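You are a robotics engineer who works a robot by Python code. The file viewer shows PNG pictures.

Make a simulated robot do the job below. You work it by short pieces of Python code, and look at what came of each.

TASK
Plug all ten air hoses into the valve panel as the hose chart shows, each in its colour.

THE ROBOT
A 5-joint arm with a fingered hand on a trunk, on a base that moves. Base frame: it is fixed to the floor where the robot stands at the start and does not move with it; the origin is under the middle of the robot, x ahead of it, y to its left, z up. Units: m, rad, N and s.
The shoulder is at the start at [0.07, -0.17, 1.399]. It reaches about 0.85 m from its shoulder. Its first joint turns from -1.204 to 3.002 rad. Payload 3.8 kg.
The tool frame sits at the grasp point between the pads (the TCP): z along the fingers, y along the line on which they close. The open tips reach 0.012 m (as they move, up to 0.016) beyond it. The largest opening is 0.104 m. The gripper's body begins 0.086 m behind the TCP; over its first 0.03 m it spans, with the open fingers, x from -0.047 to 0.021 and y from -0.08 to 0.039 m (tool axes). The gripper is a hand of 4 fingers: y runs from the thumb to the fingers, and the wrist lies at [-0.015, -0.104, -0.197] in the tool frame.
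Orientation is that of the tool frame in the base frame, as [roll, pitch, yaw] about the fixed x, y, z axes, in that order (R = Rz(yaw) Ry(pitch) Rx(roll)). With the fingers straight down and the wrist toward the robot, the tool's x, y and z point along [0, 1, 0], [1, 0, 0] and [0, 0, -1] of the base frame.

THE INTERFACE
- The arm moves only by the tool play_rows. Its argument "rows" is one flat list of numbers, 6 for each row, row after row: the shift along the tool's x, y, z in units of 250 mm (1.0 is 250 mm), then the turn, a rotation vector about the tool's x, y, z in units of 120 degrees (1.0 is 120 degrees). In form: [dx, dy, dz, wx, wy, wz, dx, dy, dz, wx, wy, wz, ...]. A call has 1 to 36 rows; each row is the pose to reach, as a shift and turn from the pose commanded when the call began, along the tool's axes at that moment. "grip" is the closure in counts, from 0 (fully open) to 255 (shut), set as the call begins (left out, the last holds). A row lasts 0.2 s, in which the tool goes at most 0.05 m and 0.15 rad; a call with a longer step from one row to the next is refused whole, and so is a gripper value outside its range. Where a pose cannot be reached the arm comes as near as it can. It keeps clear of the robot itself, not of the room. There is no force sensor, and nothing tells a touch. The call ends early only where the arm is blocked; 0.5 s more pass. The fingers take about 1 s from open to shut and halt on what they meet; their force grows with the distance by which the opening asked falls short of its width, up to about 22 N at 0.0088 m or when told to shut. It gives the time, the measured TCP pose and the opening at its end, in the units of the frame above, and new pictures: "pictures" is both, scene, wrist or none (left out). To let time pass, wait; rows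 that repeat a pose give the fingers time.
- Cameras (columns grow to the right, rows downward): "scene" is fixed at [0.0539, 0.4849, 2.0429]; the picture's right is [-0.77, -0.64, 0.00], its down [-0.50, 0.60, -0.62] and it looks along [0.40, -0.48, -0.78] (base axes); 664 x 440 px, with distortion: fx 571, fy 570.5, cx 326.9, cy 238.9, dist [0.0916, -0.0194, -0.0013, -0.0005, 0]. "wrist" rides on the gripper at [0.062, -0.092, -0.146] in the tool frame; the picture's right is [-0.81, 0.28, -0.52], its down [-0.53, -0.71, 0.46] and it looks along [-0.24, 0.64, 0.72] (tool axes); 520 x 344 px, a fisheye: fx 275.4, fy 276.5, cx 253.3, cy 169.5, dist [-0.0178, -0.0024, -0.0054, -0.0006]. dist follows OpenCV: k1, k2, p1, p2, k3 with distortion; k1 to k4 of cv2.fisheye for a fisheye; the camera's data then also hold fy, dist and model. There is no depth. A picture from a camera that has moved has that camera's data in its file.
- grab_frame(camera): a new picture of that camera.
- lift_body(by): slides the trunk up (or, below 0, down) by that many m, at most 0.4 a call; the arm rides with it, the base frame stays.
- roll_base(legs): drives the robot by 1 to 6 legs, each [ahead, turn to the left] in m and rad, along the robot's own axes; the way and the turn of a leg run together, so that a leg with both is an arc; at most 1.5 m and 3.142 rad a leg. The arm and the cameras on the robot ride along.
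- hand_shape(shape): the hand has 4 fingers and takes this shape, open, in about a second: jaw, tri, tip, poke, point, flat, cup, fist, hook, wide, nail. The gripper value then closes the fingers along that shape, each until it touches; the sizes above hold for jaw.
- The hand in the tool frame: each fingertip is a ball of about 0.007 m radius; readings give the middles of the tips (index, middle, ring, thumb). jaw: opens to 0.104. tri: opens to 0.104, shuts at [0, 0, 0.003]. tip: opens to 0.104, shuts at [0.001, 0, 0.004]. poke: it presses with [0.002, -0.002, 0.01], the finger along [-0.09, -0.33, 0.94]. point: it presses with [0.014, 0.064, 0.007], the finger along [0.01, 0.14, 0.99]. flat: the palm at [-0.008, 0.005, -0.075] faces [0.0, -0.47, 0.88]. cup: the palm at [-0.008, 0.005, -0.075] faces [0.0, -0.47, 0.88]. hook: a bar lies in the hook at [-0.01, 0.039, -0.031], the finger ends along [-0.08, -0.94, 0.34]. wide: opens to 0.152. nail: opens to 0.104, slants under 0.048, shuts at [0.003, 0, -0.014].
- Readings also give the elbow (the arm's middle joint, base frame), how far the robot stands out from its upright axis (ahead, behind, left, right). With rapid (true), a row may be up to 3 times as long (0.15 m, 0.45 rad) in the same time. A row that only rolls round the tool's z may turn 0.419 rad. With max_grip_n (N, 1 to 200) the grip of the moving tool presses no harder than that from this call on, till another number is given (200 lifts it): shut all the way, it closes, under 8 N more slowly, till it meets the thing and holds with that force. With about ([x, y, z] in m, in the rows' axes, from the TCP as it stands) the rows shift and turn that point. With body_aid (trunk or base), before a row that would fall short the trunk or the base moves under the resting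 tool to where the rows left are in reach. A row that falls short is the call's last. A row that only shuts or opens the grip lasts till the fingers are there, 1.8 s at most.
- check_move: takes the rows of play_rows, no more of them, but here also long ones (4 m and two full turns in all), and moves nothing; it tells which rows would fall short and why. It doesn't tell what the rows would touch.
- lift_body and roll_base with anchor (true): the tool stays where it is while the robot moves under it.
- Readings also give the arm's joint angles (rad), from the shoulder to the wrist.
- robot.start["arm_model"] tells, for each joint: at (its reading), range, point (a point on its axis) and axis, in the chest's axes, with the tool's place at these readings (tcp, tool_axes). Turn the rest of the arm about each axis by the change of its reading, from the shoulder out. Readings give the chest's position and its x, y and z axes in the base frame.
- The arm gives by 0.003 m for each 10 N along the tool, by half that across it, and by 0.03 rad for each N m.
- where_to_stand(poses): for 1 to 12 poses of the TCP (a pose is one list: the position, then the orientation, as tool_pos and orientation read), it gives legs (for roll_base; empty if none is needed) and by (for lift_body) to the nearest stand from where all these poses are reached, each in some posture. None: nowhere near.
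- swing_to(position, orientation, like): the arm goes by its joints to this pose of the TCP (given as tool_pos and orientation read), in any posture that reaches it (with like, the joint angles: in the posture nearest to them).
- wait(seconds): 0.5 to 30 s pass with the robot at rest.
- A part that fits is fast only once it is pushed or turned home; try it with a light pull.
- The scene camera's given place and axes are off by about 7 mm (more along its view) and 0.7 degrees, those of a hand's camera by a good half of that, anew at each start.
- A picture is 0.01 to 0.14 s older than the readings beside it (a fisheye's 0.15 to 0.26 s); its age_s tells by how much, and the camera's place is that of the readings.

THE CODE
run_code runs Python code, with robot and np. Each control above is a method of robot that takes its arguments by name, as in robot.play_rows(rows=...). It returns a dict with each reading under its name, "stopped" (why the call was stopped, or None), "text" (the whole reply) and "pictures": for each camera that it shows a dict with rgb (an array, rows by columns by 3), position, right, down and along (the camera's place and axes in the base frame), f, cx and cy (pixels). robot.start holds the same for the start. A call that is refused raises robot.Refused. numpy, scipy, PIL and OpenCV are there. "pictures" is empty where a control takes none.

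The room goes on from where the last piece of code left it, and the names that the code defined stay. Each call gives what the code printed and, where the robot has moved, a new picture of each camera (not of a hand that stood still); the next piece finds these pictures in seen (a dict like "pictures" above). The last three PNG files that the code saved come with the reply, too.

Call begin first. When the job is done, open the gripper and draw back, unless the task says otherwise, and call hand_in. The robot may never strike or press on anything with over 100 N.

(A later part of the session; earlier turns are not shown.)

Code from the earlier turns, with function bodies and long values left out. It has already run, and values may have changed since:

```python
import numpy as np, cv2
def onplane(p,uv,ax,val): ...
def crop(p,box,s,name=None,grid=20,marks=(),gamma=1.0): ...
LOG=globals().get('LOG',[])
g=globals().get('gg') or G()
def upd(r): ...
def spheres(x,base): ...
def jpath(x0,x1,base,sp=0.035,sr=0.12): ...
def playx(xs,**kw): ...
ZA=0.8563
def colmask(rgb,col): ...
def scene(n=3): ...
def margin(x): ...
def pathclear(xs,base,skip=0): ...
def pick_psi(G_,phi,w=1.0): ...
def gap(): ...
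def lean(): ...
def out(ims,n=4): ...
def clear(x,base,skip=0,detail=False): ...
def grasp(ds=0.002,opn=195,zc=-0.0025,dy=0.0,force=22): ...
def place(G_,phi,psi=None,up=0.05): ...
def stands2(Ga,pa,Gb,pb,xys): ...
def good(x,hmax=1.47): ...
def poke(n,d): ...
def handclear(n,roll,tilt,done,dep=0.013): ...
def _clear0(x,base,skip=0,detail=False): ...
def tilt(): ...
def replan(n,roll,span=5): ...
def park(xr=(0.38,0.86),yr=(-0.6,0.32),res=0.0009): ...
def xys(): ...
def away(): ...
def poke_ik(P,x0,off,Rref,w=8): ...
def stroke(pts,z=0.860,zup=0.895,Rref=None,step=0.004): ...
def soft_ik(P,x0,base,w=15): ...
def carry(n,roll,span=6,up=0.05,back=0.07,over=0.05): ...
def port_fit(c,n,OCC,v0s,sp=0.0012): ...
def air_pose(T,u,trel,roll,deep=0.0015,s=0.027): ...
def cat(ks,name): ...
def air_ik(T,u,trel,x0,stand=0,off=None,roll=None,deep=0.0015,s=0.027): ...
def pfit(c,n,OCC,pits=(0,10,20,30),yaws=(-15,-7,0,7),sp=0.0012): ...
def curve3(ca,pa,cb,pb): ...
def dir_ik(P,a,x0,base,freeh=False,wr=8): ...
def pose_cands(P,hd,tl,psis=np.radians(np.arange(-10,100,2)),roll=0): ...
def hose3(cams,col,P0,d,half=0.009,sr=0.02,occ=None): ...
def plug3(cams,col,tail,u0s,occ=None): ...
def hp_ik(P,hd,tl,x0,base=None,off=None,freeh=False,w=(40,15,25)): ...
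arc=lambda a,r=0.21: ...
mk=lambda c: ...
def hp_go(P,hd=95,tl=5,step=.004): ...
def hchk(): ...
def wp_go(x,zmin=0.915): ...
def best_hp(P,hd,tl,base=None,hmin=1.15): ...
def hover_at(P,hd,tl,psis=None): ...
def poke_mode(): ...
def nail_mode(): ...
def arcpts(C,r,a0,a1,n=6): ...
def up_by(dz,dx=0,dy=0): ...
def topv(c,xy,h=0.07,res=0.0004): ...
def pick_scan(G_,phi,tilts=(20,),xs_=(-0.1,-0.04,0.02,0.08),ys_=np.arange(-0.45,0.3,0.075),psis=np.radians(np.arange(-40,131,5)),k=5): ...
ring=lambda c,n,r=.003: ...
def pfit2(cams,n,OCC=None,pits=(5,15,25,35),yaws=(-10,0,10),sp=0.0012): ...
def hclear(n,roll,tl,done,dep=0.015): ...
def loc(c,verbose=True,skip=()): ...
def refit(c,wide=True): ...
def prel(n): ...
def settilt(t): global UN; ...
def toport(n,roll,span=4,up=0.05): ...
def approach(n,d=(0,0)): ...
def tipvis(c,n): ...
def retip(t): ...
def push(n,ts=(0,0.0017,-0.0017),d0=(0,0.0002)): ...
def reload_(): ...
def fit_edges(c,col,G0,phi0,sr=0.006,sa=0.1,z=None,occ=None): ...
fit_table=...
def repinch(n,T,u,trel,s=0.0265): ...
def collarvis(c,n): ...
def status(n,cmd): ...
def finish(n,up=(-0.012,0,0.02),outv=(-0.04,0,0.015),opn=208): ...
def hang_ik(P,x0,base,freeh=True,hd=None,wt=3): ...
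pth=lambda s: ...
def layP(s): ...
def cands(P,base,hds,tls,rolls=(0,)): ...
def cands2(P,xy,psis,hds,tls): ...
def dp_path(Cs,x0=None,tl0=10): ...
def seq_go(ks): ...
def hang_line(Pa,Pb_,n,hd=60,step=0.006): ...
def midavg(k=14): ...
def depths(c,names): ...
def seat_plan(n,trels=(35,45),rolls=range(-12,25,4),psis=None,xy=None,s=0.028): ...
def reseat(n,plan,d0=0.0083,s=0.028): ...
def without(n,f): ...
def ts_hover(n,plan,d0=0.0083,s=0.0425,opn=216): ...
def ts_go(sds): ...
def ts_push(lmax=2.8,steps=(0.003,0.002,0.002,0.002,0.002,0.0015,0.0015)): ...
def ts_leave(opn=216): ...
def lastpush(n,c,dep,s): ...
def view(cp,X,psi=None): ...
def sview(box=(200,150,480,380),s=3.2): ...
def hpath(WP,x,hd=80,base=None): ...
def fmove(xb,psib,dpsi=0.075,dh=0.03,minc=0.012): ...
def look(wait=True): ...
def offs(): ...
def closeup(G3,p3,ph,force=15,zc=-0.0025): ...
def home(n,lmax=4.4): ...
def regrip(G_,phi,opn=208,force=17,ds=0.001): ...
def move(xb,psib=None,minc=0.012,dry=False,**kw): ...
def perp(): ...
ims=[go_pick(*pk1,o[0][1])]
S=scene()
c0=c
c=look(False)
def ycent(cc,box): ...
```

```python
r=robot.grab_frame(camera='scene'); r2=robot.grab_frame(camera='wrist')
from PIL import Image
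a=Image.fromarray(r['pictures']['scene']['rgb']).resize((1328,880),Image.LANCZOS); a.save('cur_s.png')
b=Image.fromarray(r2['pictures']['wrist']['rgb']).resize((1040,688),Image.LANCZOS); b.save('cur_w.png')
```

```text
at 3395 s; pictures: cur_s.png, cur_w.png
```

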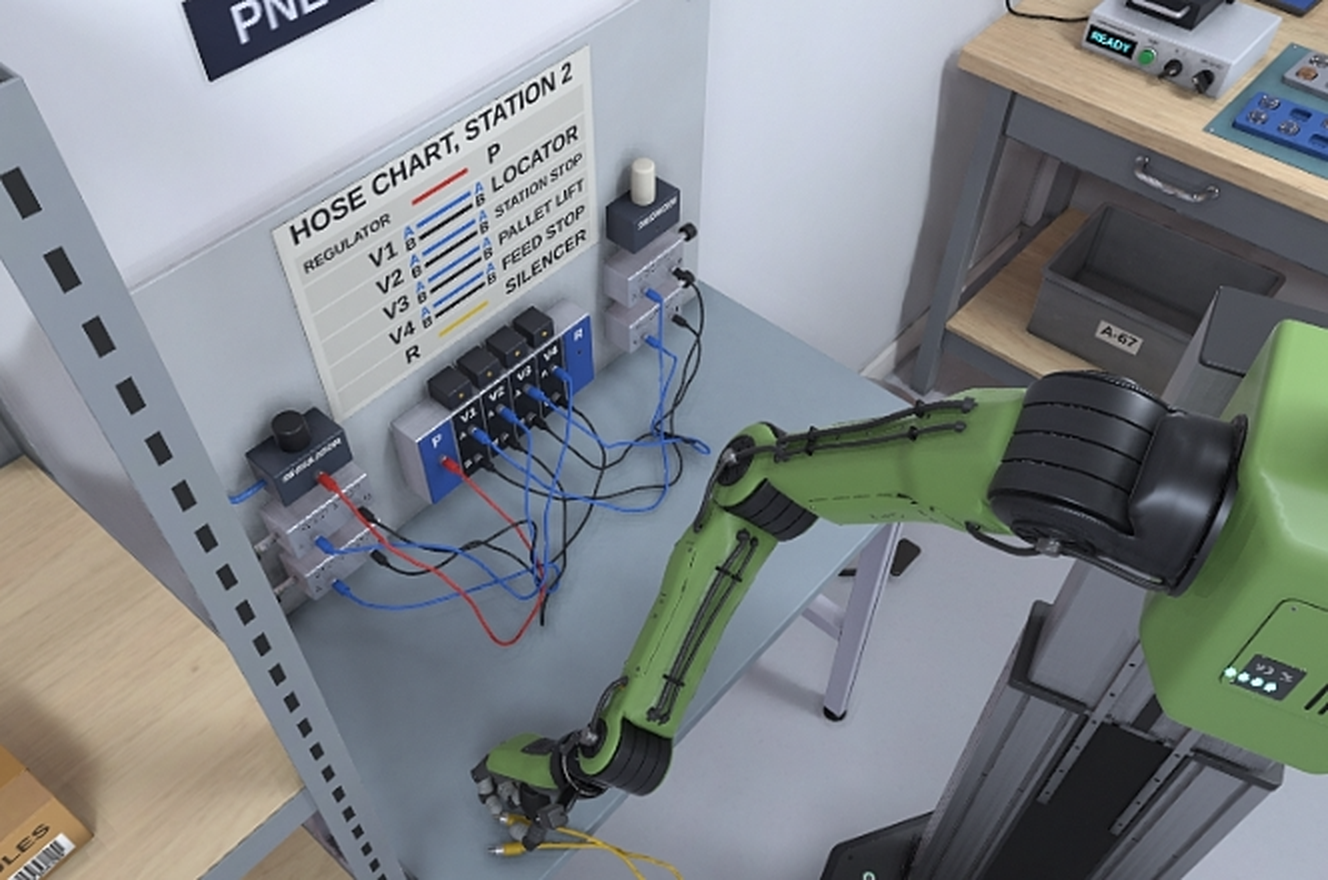

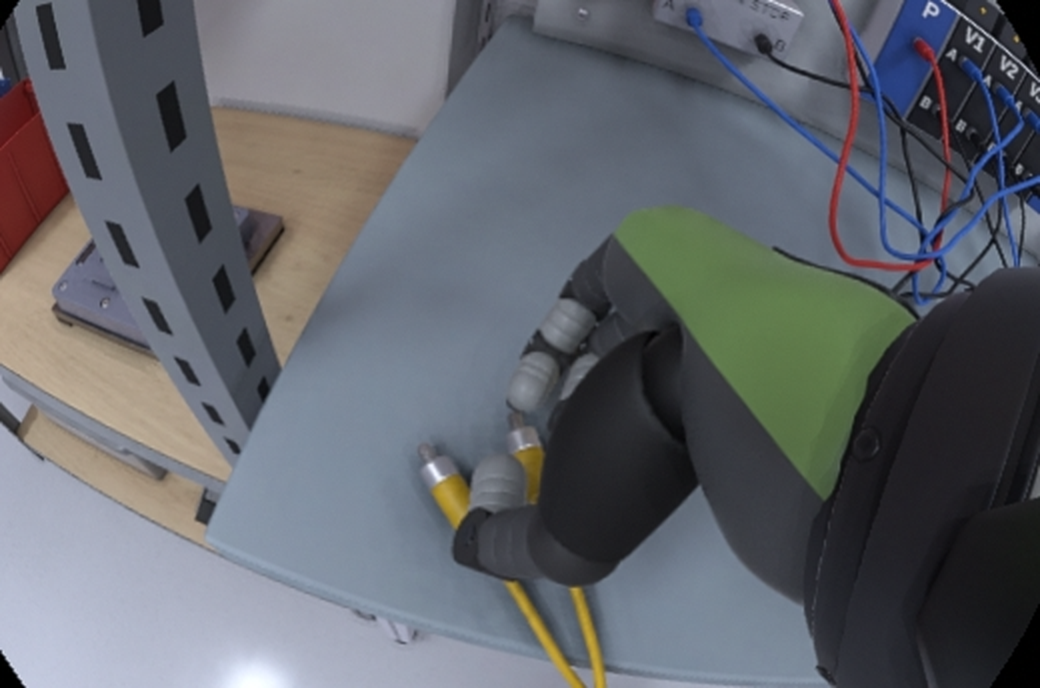

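```python
import glob,re
src=''
for f in [f'/workdir/runs/start0/a{i}.txt' for i in range(1,6)]+sorted(glob.glob('/workdir/runs/start0/lib*.py'),key=lambda s:int(re.findall(r'lib(\d+)',s)[0]) if re.findall(r'lib(\d+)',s) else 0):
    if 'lib' in f:
        k=re.findall(r'lib(\d+)',f)
        if not k or int(k[0])<42: continue
    src+=open(f).read()+'\n'
def S(n):
    ms=list(re.finditer(r'^def '+n+r'\(.*?(?=^\S)',src+'\nX',flags=re.S|re.M))
    print(ms[-1].group(0) if ms else n+' not found')
for n in ['find','go_pick','grasp','closeup','hover_at','place','regrip','settilt','park']: S(n)
```

```text
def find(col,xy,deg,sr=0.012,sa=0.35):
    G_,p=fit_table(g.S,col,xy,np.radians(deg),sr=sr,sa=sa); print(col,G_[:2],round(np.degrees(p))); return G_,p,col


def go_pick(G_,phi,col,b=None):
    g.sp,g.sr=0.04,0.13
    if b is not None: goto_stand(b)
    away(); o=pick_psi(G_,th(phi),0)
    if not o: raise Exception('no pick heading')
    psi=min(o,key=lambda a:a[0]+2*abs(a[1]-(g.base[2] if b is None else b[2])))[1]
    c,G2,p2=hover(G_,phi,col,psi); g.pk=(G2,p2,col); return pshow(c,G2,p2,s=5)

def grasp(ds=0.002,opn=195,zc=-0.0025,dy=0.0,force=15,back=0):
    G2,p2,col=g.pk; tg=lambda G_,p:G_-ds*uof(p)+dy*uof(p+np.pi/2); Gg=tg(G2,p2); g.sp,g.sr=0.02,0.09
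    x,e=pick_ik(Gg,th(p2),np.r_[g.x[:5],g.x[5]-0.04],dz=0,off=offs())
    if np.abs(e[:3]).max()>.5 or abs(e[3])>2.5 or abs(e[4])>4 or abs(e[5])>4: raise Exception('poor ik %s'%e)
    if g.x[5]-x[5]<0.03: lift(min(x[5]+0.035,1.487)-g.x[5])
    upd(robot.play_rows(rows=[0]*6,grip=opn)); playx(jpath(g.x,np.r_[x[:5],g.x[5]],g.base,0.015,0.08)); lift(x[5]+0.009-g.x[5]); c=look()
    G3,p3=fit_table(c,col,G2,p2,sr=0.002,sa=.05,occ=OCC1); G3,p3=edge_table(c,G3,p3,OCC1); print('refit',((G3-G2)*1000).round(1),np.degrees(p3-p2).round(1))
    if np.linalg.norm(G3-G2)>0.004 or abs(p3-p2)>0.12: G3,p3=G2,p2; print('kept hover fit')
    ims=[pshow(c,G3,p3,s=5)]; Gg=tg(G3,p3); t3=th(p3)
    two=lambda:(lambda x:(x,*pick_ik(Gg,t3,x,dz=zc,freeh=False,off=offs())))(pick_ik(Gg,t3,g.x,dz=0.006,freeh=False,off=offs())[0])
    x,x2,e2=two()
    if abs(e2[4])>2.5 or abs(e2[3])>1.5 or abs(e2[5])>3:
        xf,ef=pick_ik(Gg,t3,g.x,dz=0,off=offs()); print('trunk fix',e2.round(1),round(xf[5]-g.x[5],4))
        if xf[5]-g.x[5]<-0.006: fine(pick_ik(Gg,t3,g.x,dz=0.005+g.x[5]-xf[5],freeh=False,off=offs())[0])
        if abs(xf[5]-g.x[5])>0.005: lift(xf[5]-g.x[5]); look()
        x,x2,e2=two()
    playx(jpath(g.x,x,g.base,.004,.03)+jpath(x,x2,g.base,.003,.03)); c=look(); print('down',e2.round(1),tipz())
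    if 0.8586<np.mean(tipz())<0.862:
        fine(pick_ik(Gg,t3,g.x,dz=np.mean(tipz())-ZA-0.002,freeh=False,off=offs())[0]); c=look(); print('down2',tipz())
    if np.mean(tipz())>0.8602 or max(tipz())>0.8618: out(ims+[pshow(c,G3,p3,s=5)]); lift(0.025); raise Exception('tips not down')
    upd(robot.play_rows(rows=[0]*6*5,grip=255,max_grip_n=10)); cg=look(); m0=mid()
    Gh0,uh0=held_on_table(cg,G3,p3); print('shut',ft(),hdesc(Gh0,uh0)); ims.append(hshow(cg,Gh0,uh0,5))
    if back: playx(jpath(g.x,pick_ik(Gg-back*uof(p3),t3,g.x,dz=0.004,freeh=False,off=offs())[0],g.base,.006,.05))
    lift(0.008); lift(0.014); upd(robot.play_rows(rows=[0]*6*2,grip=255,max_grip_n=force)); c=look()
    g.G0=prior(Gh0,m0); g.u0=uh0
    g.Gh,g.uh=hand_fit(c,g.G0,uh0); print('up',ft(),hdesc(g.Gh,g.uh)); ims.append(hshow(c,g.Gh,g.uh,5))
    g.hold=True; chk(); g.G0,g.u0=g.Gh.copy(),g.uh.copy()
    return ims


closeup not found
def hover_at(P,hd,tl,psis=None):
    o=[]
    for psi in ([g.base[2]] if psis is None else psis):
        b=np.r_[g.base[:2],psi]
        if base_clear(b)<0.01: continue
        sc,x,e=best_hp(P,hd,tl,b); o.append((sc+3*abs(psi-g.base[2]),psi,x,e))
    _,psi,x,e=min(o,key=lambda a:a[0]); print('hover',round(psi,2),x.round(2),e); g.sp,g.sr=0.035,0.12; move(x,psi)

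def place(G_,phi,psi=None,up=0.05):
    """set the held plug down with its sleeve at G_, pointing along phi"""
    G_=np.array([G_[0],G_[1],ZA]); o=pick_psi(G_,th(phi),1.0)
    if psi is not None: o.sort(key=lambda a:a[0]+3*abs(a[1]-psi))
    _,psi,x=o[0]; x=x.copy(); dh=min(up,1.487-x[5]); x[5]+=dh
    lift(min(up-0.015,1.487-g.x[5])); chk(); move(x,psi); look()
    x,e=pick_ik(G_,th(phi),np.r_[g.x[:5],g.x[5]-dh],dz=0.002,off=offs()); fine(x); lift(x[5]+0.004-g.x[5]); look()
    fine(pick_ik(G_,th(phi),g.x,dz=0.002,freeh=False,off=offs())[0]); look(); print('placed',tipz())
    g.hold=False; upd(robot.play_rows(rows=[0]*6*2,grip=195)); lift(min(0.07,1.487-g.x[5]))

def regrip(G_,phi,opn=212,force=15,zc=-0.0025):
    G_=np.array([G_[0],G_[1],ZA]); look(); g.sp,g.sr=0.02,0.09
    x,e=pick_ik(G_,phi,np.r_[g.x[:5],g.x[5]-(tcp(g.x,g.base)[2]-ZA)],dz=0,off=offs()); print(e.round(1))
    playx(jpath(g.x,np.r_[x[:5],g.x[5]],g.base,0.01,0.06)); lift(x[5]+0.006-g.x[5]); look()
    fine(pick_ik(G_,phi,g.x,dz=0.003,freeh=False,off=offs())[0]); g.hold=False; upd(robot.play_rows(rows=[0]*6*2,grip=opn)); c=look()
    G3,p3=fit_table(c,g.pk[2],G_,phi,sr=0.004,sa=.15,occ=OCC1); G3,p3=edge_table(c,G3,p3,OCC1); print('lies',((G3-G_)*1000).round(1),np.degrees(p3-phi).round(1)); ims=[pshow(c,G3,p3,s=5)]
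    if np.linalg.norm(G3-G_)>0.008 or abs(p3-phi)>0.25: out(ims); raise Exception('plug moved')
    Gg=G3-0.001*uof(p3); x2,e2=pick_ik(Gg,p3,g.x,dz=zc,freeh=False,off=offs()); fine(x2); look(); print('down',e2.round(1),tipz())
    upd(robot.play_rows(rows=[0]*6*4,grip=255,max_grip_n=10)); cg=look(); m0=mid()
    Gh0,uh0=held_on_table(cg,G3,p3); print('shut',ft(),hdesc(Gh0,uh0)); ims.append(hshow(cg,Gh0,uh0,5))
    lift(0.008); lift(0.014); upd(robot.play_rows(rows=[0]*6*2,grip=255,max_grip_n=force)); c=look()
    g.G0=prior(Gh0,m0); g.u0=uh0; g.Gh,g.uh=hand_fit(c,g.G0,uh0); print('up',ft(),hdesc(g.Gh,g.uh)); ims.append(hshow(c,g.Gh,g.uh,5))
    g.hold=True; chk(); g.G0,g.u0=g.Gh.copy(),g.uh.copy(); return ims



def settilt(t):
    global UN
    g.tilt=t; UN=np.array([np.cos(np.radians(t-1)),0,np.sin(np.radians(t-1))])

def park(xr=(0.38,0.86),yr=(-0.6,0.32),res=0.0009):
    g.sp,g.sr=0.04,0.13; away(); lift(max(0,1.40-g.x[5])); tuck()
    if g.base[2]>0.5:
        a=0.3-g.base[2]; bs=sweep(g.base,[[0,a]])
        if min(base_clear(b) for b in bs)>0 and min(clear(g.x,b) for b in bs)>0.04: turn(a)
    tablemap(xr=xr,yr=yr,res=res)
at 3395 s; pictures: none, as the robot has not moved
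```

```python
for n in ['hover','pick_psi','th','pick_ik','offs','away','move','fit_table','carry','toport','stands','look','lift','tuck','chk','topv','up_by','hp_go','fmove']: S(n)
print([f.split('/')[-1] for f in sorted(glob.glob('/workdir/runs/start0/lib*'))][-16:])
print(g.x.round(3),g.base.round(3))
```

```text
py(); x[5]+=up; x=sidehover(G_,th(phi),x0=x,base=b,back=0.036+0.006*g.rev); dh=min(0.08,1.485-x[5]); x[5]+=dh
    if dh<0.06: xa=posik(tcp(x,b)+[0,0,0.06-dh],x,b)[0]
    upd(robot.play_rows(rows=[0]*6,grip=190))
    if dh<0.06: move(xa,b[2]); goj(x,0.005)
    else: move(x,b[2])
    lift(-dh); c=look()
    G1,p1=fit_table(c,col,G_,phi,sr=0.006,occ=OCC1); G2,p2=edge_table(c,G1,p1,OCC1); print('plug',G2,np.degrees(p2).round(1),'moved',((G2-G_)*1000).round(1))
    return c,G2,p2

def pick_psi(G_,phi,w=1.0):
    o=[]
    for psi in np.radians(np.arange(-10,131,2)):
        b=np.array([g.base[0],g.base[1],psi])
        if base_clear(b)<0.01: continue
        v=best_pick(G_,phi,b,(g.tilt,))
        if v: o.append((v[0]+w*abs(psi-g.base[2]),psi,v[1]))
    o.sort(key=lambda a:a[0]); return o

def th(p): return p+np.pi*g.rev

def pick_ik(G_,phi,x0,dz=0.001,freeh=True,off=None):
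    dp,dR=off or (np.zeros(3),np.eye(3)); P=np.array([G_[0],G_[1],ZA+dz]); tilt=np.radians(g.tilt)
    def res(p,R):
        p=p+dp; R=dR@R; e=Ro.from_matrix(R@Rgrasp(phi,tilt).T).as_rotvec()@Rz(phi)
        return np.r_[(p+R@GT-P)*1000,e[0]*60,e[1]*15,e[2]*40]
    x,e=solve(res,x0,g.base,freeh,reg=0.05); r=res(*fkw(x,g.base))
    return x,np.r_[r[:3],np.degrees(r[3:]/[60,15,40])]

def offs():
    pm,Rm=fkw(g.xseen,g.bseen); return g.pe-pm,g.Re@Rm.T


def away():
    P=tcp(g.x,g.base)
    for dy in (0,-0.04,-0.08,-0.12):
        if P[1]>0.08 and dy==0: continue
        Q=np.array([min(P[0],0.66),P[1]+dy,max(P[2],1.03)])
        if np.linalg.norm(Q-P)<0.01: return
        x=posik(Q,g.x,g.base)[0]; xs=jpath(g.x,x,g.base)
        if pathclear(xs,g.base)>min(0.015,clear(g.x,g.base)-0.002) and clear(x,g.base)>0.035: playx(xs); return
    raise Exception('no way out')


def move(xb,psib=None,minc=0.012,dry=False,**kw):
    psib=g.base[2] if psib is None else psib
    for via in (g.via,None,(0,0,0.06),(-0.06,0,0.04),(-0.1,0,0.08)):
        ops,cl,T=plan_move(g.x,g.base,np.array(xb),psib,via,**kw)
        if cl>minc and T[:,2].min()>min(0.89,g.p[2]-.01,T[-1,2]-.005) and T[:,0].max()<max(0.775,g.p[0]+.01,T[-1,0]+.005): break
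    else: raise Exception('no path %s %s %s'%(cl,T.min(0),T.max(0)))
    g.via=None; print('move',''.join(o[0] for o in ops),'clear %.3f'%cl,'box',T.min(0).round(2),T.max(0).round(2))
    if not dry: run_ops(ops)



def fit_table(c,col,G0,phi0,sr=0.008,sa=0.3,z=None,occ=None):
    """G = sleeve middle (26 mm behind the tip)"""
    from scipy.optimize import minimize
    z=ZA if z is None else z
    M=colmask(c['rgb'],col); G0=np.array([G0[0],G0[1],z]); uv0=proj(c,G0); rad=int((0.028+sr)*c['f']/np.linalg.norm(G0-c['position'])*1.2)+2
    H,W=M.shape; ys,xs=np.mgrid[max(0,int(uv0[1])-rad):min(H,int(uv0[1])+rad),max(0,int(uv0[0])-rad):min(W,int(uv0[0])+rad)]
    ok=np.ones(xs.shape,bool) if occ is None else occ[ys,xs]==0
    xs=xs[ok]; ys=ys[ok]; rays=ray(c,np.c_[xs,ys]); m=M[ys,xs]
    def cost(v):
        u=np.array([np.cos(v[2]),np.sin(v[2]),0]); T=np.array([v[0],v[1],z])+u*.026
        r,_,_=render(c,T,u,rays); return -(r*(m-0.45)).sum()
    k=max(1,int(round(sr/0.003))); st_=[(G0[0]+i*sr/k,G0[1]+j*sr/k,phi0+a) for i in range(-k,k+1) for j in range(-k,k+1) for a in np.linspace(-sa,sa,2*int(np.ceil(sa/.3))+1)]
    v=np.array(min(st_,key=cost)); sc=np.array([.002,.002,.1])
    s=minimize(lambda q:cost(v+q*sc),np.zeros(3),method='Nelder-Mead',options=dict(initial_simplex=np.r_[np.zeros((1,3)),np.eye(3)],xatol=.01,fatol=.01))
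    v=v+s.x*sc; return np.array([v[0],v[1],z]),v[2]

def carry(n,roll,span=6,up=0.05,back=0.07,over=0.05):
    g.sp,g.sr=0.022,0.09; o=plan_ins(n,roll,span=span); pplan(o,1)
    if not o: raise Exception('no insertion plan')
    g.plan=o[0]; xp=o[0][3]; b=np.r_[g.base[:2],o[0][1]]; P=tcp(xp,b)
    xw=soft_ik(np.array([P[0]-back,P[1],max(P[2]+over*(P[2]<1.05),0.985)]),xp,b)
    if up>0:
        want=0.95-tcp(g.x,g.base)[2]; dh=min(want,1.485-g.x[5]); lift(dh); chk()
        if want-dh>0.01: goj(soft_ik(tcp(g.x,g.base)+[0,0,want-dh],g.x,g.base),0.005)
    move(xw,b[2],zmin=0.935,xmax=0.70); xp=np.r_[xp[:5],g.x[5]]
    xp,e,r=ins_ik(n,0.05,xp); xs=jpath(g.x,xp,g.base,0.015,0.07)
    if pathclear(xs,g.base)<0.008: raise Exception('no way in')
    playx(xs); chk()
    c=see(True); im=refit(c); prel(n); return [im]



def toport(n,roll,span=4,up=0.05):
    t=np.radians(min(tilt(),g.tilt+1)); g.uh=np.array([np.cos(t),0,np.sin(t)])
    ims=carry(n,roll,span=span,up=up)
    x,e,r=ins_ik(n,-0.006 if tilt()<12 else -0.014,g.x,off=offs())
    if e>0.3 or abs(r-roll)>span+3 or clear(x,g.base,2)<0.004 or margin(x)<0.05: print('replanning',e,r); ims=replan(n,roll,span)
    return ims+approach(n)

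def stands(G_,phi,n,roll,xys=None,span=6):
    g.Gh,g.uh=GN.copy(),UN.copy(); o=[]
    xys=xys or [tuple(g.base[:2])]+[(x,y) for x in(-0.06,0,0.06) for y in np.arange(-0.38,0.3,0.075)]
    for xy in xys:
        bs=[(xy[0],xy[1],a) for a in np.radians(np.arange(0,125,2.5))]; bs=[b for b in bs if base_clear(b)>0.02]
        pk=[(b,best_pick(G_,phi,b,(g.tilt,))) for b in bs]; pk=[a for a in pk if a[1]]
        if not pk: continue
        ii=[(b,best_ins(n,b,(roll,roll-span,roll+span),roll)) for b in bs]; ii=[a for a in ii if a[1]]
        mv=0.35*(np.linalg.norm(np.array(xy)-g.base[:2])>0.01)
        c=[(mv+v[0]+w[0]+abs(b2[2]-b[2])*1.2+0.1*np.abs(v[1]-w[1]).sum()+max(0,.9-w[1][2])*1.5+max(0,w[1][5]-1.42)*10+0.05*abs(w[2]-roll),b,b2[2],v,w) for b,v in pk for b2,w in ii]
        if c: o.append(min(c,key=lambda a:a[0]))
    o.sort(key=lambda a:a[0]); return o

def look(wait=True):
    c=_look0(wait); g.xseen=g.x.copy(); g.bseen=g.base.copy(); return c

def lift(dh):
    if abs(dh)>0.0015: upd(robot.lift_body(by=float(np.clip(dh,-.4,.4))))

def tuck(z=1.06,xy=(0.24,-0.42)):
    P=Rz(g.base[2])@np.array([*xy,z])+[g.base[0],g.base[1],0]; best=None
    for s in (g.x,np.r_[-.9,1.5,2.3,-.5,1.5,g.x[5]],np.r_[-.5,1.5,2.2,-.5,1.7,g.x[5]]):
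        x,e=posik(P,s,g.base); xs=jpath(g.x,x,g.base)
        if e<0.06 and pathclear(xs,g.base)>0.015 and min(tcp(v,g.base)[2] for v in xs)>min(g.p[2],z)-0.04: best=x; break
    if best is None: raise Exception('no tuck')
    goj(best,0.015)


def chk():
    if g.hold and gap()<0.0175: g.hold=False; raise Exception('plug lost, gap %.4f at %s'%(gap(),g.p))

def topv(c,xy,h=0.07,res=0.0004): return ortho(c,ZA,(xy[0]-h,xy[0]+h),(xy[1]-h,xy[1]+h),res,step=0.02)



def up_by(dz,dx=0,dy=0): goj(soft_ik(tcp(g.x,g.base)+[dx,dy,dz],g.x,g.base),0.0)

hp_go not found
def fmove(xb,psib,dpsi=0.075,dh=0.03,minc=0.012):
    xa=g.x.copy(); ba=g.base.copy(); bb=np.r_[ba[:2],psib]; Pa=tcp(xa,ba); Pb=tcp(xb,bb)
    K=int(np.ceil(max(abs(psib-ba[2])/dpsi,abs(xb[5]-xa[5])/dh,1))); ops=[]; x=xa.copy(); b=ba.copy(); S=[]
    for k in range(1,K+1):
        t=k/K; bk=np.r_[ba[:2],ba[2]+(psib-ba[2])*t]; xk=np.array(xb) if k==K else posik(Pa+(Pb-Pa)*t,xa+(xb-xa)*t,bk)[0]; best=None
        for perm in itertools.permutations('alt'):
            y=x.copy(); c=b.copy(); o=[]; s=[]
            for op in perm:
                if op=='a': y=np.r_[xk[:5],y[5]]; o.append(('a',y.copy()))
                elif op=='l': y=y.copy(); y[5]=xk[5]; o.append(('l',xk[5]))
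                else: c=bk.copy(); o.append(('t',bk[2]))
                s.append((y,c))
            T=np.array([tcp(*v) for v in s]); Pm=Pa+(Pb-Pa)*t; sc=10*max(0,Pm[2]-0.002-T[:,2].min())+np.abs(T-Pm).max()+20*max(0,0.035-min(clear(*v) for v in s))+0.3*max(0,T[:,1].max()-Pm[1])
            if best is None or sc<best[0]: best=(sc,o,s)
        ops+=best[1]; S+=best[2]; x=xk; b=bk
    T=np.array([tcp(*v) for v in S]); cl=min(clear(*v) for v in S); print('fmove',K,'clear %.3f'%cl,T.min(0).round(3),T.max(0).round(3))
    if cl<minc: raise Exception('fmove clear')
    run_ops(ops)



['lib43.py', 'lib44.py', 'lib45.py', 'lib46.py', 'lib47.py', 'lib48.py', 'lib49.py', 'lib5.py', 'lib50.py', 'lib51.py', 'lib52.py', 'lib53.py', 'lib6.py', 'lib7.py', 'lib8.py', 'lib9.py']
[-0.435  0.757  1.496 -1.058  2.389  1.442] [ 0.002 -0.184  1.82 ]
at 3395 s; pictures: none, as the robot has not moved
```

```python
S('hover')
print('gap now',round(gap()*1000,1))
G_=np.array([0.472,0.215,ZA]); o=pick_psi(G_,np.radians(25),0)
for a in o[:6]: print(round(a[0],2),round(a[1],2),a[2].round(2),round(clear(a[2],np.r_[g.base[:2],a[1]]),3))
o2=pick_psi(np.array([0.53,-0.46,ZA]),np.radians(10),0)
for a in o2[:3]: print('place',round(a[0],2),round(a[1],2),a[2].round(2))
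S('plan_move'); S('run_ops')
```

```text
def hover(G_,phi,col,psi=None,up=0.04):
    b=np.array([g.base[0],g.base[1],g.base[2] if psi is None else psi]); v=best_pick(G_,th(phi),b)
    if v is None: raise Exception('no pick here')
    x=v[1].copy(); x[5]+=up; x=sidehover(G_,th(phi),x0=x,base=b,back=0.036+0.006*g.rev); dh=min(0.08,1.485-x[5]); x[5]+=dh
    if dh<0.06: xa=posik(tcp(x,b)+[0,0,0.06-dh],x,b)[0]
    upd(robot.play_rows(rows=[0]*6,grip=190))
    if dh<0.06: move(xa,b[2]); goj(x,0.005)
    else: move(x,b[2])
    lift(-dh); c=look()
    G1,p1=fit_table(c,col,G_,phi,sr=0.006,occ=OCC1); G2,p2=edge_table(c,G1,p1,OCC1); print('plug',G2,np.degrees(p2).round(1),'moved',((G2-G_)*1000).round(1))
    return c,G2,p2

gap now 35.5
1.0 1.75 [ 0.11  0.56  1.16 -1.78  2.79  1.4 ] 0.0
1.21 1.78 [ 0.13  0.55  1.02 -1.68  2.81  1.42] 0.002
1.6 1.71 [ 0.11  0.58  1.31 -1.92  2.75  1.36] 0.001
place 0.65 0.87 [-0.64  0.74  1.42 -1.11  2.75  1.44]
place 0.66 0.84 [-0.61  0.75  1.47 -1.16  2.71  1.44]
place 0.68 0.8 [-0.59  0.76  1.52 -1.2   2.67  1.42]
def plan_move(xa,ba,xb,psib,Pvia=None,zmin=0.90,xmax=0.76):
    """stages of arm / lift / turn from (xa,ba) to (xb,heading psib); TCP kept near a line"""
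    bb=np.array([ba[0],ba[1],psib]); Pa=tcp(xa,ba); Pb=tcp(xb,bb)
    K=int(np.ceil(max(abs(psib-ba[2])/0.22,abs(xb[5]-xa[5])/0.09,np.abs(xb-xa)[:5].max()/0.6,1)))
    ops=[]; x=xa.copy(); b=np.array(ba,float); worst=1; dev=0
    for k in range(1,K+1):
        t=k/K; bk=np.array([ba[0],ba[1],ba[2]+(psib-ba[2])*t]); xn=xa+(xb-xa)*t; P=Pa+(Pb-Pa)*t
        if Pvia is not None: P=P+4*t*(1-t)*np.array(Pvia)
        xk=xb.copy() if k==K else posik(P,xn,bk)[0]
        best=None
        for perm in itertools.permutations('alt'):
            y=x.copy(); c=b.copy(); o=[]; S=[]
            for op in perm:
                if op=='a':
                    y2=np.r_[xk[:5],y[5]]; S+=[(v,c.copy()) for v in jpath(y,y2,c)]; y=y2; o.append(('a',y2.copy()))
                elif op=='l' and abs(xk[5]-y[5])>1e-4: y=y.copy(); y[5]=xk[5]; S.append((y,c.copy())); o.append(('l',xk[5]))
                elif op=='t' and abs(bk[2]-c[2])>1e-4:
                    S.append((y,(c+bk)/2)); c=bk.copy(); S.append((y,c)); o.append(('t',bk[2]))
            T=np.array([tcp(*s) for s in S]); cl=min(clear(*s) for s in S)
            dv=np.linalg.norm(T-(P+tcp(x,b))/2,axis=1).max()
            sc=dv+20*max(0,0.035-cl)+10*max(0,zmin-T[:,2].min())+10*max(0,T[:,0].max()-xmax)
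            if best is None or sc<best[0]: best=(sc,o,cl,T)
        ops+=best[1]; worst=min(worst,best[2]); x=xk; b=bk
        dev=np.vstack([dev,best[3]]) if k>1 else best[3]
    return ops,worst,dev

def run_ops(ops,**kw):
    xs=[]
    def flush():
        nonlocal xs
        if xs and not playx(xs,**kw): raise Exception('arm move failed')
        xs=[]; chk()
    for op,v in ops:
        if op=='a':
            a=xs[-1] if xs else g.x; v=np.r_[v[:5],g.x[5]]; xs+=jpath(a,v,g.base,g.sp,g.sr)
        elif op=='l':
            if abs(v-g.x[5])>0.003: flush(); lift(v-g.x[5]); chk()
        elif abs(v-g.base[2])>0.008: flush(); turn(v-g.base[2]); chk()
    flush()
at 3395 s; pictures: none, as the robot has not moved
```

```python
S('clear'); S('best_pick'); S('base_clear')
for hd in (25,35,45,55,65,75):
    o=pick_psi(G_,np.radians(hd),0)
    print(hd,[(round(a[0],2),round(a[1],2),round(clear(a[2],np.r_[g.base[:2],a[1]]),3)) for a in o[:3]])
```

```text
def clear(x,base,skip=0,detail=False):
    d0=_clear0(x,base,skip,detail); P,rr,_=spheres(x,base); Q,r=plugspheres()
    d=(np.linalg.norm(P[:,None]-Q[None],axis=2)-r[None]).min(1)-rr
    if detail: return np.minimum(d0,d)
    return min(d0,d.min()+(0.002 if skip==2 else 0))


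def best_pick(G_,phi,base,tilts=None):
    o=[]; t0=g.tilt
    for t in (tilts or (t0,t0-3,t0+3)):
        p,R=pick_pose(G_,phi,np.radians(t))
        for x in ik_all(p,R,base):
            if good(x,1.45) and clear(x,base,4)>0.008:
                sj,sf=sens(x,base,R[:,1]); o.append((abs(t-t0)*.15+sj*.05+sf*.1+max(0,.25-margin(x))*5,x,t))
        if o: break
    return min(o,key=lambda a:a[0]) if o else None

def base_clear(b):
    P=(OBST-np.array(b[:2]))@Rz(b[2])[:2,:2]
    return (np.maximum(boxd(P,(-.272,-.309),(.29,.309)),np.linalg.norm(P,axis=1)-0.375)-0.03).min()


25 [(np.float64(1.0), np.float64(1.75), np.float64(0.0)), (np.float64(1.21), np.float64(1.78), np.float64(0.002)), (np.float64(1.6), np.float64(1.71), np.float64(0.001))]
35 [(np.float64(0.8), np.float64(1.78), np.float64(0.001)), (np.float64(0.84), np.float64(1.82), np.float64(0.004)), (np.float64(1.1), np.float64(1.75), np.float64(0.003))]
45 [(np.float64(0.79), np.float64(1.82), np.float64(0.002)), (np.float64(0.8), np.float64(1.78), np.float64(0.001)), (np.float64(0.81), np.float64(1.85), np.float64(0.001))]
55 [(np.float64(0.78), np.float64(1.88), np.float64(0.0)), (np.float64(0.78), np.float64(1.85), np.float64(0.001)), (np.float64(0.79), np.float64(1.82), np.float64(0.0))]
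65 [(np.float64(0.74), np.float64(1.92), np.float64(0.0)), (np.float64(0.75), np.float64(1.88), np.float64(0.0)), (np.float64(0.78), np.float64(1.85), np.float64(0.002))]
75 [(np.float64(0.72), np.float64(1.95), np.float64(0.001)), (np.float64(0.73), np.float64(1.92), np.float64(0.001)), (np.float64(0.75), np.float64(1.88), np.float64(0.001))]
at 3395 s; pictures: none, as the robot has not moved
```

```python
o=pick_psi(G_,np.radians(25),0); b=np.r_[g.base[:2],o[0][1]]; x=o[0][2]
P,rr,_=spheres(x,b); d=clear(x,b,0,True)
for p_,r_,d_ in zip(P,rr,d): 
    if d_<0.09: print(p_.round(3),round(r_,3),round(d_,3))
print(margin(x))
```

```text
[0.478 0.205 0.858] 0.007 0.0
[0.468 0.226 0.858] 0.007 0.0
[0.482 0.188 0.867] 0.008 0.009
[0.458 0.242 0.865] 0.009 0.006
[0.483 0.173 0.884] 0.009 0.025
[0.446 0.186 0.867] 0.01 0.006
[0.448 0.242 0.891] 0.015 0.026
[0.442 0.239 0.91 ] 0.018 0.042
[0.472 0.181 0.911] 0.013 0.048
[0.434 0.202 0.923] 0.036 0.036
[0.399 0.235 0.959] 0.04 0.069
[0.354 0.274 1.022] 0.05 0.068
[0.437 0.306 1.012] 0.022 0.012
0.21369386666407486
at 3395 s; pictures: none, as the robot has not moved
```

```python
allsrc=src
for n in ['poke_mode','stroke','nail_mode','spheres','best_hp','hp_ik','tipz','gap','mid']: S(n)
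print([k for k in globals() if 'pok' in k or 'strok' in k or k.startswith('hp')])
```

```text
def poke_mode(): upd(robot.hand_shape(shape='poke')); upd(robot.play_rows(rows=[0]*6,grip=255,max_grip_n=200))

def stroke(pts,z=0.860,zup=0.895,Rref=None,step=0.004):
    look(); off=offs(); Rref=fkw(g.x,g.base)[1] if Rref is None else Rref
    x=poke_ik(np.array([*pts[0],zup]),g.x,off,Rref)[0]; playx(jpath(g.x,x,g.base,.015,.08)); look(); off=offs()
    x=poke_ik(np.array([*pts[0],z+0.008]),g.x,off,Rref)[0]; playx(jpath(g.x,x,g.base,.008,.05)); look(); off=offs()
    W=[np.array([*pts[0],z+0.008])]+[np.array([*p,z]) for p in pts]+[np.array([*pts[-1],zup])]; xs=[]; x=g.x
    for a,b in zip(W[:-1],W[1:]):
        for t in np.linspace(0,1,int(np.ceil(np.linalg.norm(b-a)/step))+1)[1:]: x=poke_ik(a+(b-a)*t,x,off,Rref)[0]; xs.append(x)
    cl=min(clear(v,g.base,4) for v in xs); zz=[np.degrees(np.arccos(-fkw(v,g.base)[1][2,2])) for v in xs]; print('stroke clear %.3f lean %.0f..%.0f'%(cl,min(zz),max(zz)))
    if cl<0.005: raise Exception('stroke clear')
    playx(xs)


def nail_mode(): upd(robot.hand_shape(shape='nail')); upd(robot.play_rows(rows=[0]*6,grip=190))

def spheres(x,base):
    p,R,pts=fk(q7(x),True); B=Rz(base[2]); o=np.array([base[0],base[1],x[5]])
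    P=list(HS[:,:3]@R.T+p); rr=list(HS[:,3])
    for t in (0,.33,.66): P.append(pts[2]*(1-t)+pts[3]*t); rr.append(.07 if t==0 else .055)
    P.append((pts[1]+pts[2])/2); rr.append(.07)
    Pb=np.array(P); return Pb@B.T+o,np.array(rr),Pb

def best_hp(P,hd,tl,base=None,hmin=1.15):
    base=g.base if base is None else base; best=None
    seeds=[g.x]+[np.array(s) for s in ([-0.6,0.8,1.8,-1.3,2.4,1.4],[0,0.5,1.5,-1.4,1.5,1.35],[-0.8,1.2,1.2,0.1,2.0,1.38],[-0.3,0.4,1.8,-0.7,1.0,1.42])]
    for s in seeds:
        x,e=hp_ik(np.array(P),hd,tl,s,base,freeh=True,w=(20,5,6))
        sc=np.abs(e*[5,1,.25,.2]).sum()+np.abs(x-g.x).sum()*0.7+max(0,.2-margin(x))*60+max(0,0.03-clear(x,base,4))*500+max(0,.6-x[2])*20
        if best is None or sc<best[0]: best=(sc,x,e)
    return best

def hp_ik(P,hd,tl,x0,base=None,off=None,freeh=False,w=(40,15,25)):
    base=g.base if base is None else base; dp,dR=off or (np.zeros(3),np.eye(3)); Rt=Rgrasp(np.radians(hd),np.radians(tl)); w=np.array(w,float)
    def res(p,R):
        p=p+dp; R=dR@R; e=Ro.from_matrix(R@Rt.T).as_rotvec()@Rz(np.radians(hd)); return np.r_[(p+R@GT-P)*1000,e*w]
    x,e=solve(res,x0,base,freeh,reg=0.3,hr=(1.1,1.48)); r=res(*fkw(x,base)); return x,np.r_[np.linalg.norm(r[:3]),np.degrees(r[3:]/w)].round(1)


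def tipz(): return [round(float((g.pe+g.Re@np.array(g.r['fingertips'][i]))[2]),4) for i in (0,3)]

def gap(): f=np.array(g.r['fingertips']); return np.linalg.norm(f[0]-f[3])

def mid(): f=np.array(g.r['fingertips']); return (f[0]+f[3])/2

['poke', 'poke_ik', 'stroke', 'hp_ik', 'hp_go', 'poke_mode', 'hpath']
at 3395 s; pictures: none, as the robot has not moved
```

```python
S('poke_ik'); S('out')
g.sp,g.sr=0.03,0.1
up_by(0.06); poke_mode(); c=look()
Ga,pa=fit_table(c,'yellow',(0.472,0.215),np.radians(25),sr=0.005,sa=.1); Gb,pb=fit_table(c,'yellow',(0.453,0.241),np.radians(38),sr=0.005,sa=.1)
print(Ga,np.degrees(pa),Gb,np.degrees(pb),g.p)
out([topv(c,(0.46,0.215),0.08)])
```

```text
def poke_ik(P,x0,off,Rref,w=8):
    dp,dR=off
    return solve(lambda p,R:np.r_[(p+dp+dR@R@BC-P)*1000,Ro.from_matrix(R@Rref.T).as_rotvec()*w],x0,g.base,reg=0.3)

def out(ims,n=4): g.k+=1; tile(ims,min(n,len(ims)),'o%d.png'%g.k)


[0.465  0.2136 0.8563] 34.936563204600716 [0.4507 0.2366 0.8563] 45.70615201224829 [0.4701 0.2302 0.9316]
at 3398 s; pictures: scene, wrist, o244.png
```

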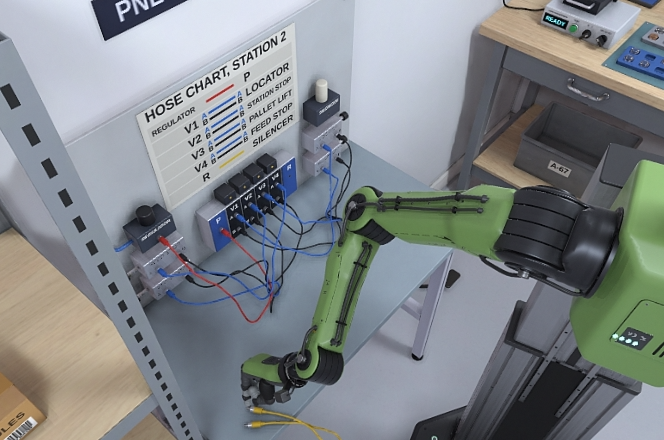

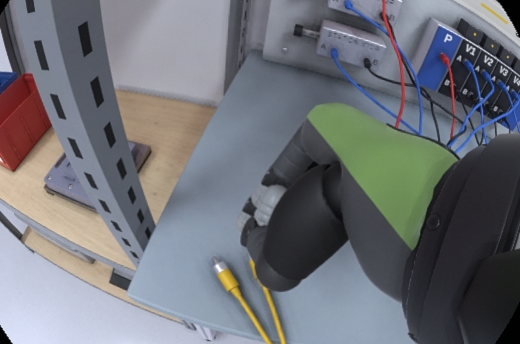

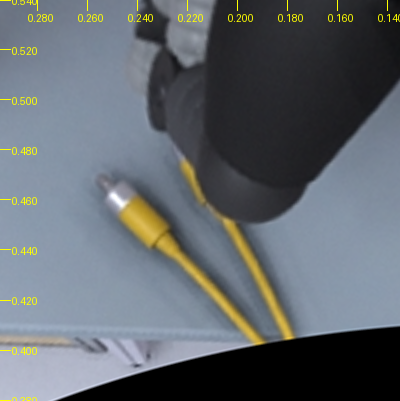

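```python
up_by(-0.015,0,-0.05); c=look()
def both(c,a=((0.470,0.215),27),b=((0.451,0.238),42)):
    Ga,pa=fit_table(c,'yellow',a[0],np.radians(a[1]),sr=0.005,sa=.1); Gb,pb=fit_table(c,'yellow',b[0],np.radians(b[1]),sr=0.005,sa=.1)
    print(Ga[:2],np.degrees(pa).round(1),Gb[:2],np.degrees(pb).round(1)); return Ga,pa,Gb,pb
both(c); i1=topv(c,(0.46,0.215),0.08)
upd(robot.wait(seconds=4)); c=look(); Ga,pa,Gb,pb=both(c)
out([i1,topv(c,(0.46,0.215),0.08)])
```

```text
[0.4688 0.2125] 29.0 [0.4512 0.2358] 45.5
[0.4687 0.2123] 28.8 [0.4513 0.2358] 45.7
at 3404 s; pictures: scene, wrist, o245.png
```

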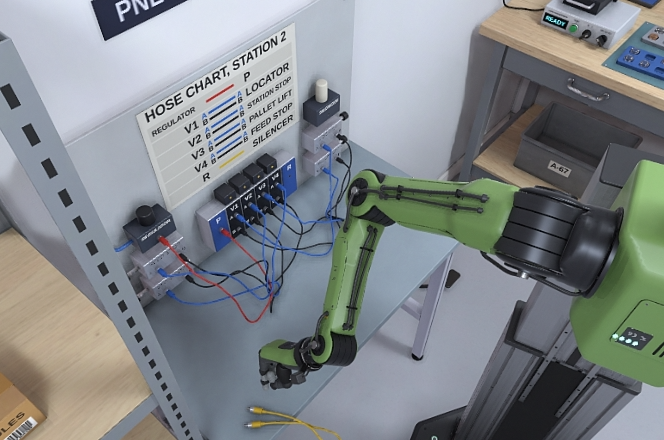

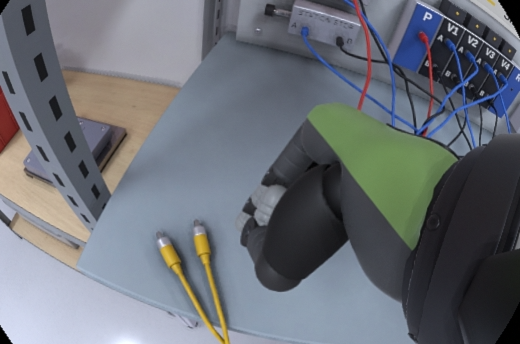

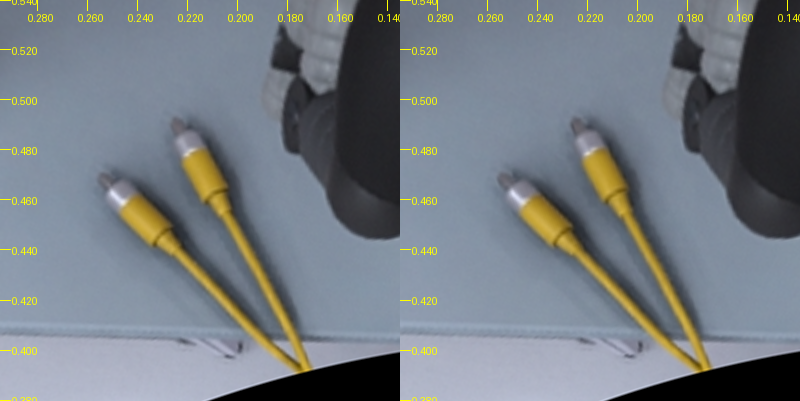

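```python
g.sp,g.sr=0.02,0.09
stroke([(0.475,0.236),(0.4655,0.2265),(0.4625,0.221),(0.4775,0.194)],z=0.859,zup=0.90,step=0.003)
up_by(0.02,0,-0.05); c=look()
out([topv(c,(0.46,0.20),0.09)])
```

```text
stroke clear 0.053 lean 22..24
at 3418 s; pictures: scene, wrist, o246.png
```

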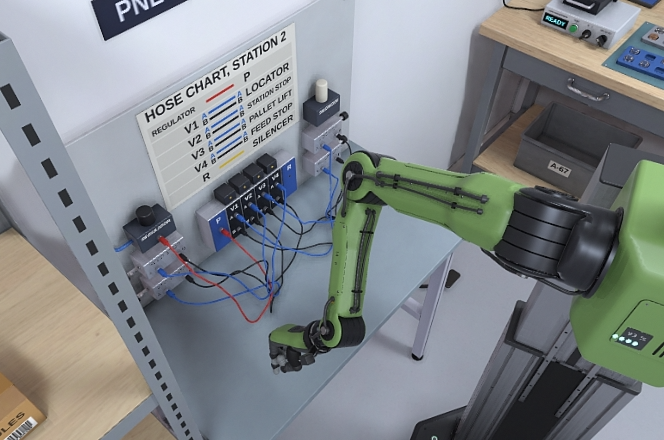

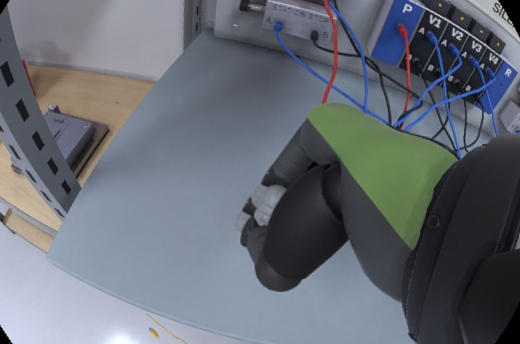

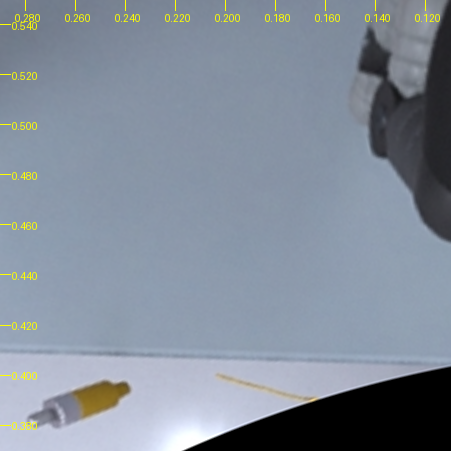

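```python
upd(robot.wait(seconds=2))
r=robot.grab_frame(camera='scene'); r2=robot.grab_frame(camera='wrist')
Image.fromarray(r['pictures']['scene']['rgb']).resize((1328,880),Image.LANCZOS).save('cur_s.png')
Image.fromarray(r2['pictures']['wrist']['rgb']).resize((1040,688),Image.LANCZOS).save('cur_w.png')
print({k:v for k,v in g.r.items() if k not in('pictures','text')})
```

```text
{'stopped': None, 'clock': 3421.6, 'tool_pos': [0.4777, 0.1401, 0.9218], 'orientation': [-3.088, -0.402, 1.454], 'width': 0.0001, 'shape': 'poke', 'fingertips': [[0.0022, 0.0008, 0.0036], [-0.0089, -0.0038, -0.0471], [-0.0252, -0.0067, -0.0556], [0.006, -0.0025, -0.0408]], 'joint angles': [-0.89, 1.014, 0.0, 1.834, 0.0, -1.115, 2.822], 'elbow': [0.4584, -0.1189, 1.3045], 'trunk travel left (down, up)': [-0.897, 0.043], 'robot x, y, heading': [0.0024, -0.1841, 1.82], 'stands out': [0.272, 0.272, 0.309, 0.577], 'chest position': [0.0036, -0.1862, 1.4416], 'chest axes': [[-0.2464, 0.9692, 0.0], [-0.9692, -0.2464, 0.0003], [0.0003, 0.0, 1.0]]}
at 3422 s; pictures: scene, wrist, cur_s.png, cur_w.png
```

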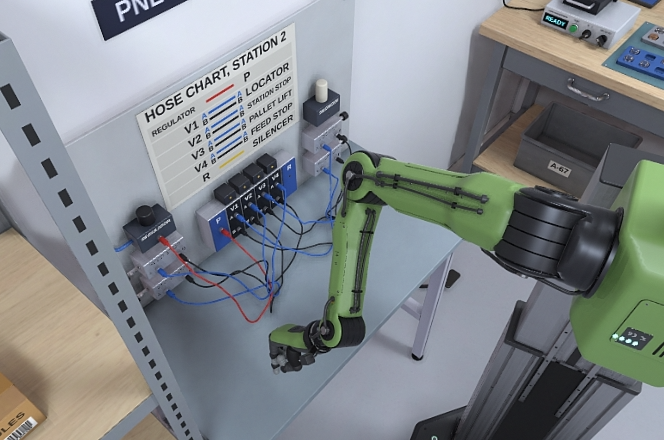

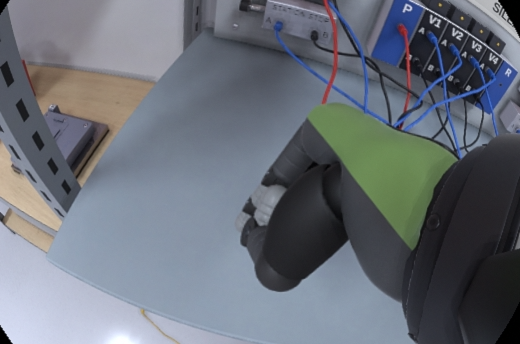

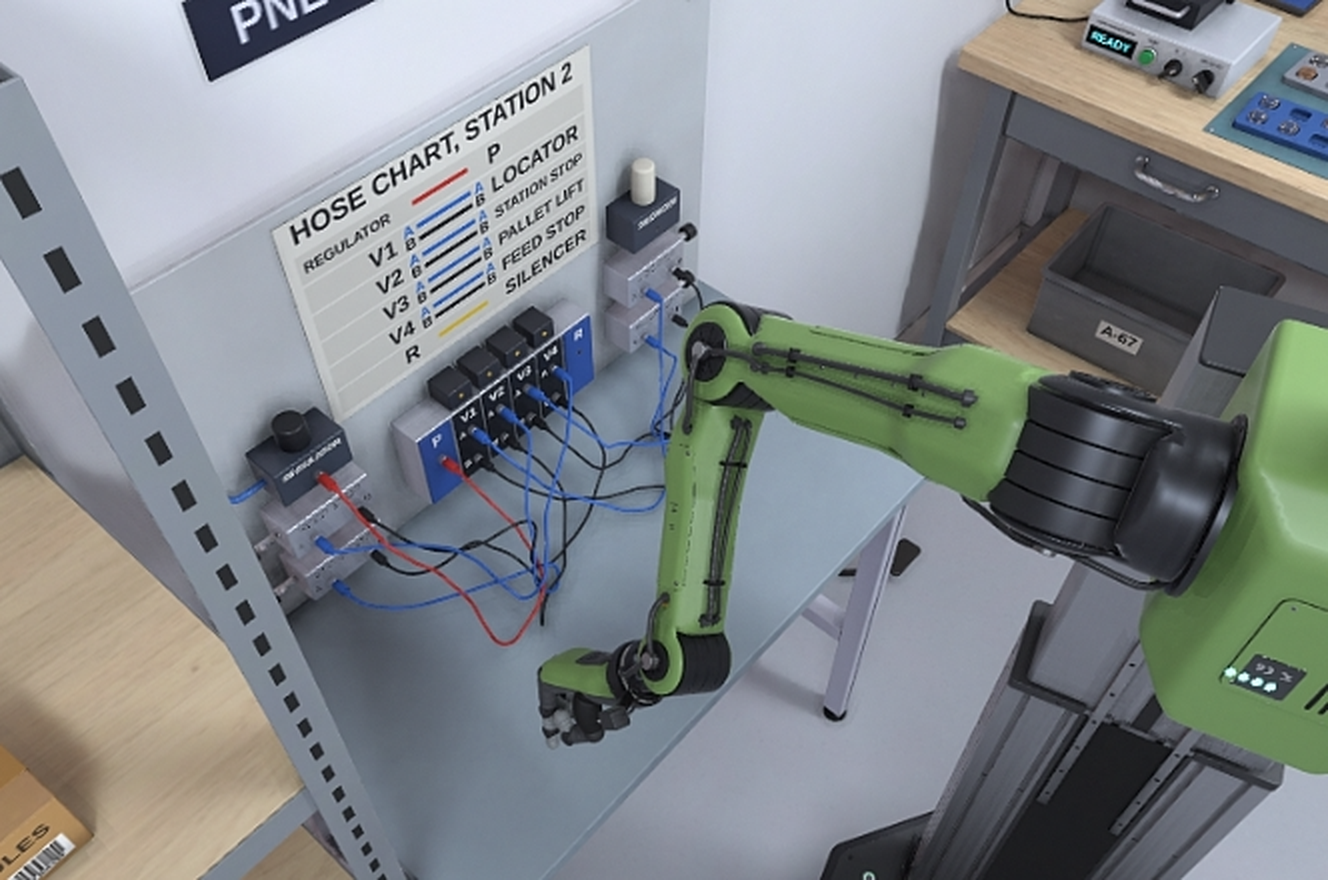

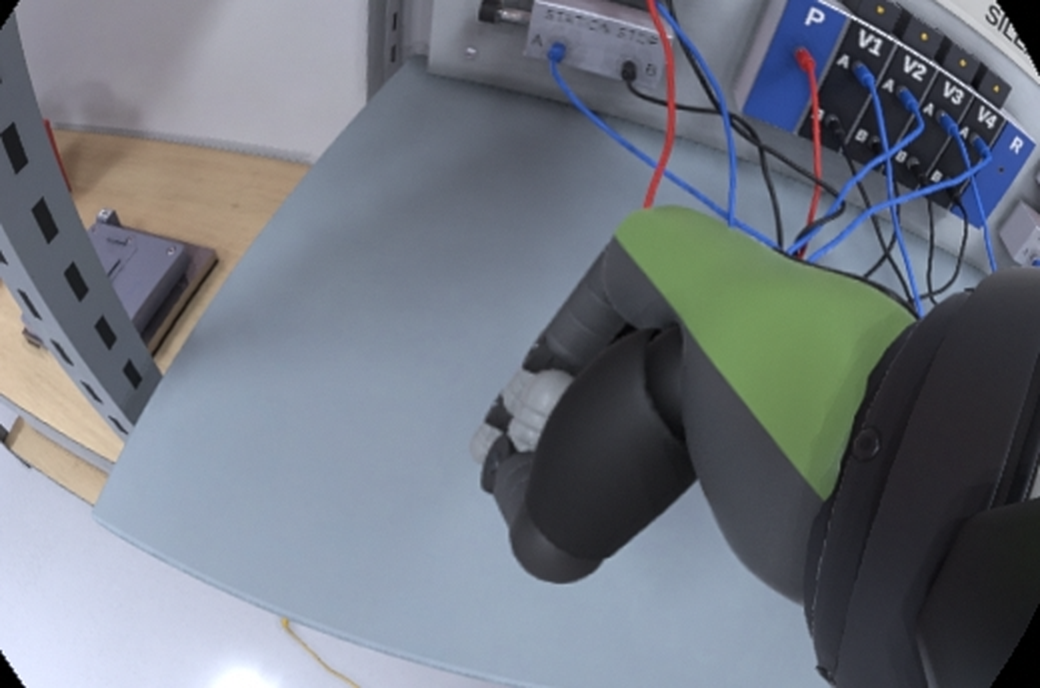

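```python
g.sp,g.sr=0.04,0.12
up_by(0.06)
x=soft_ik(np.array([0.27,0.17,1.0]),g.x,g.base); xs=jpath(g.x,x,g.base); print(x.round(2),pathclear(xs,g.base))
playx(xs); c=look()
Image.fromarray(c['rgb']).resize((1560,1032),Image.LANCZOS).save('cur_w.png')
print(c['position'],c['along'])
```

```text
[-0.46  0.56  2.28 -1.83  2.27  1.44] 0.060308064742189915
[0.2125 0.1959 1.162 ] [ 0.4742 -0.096  -0.8752]
at 3425 s; pictures: scene, wrist, cur_w.png
```

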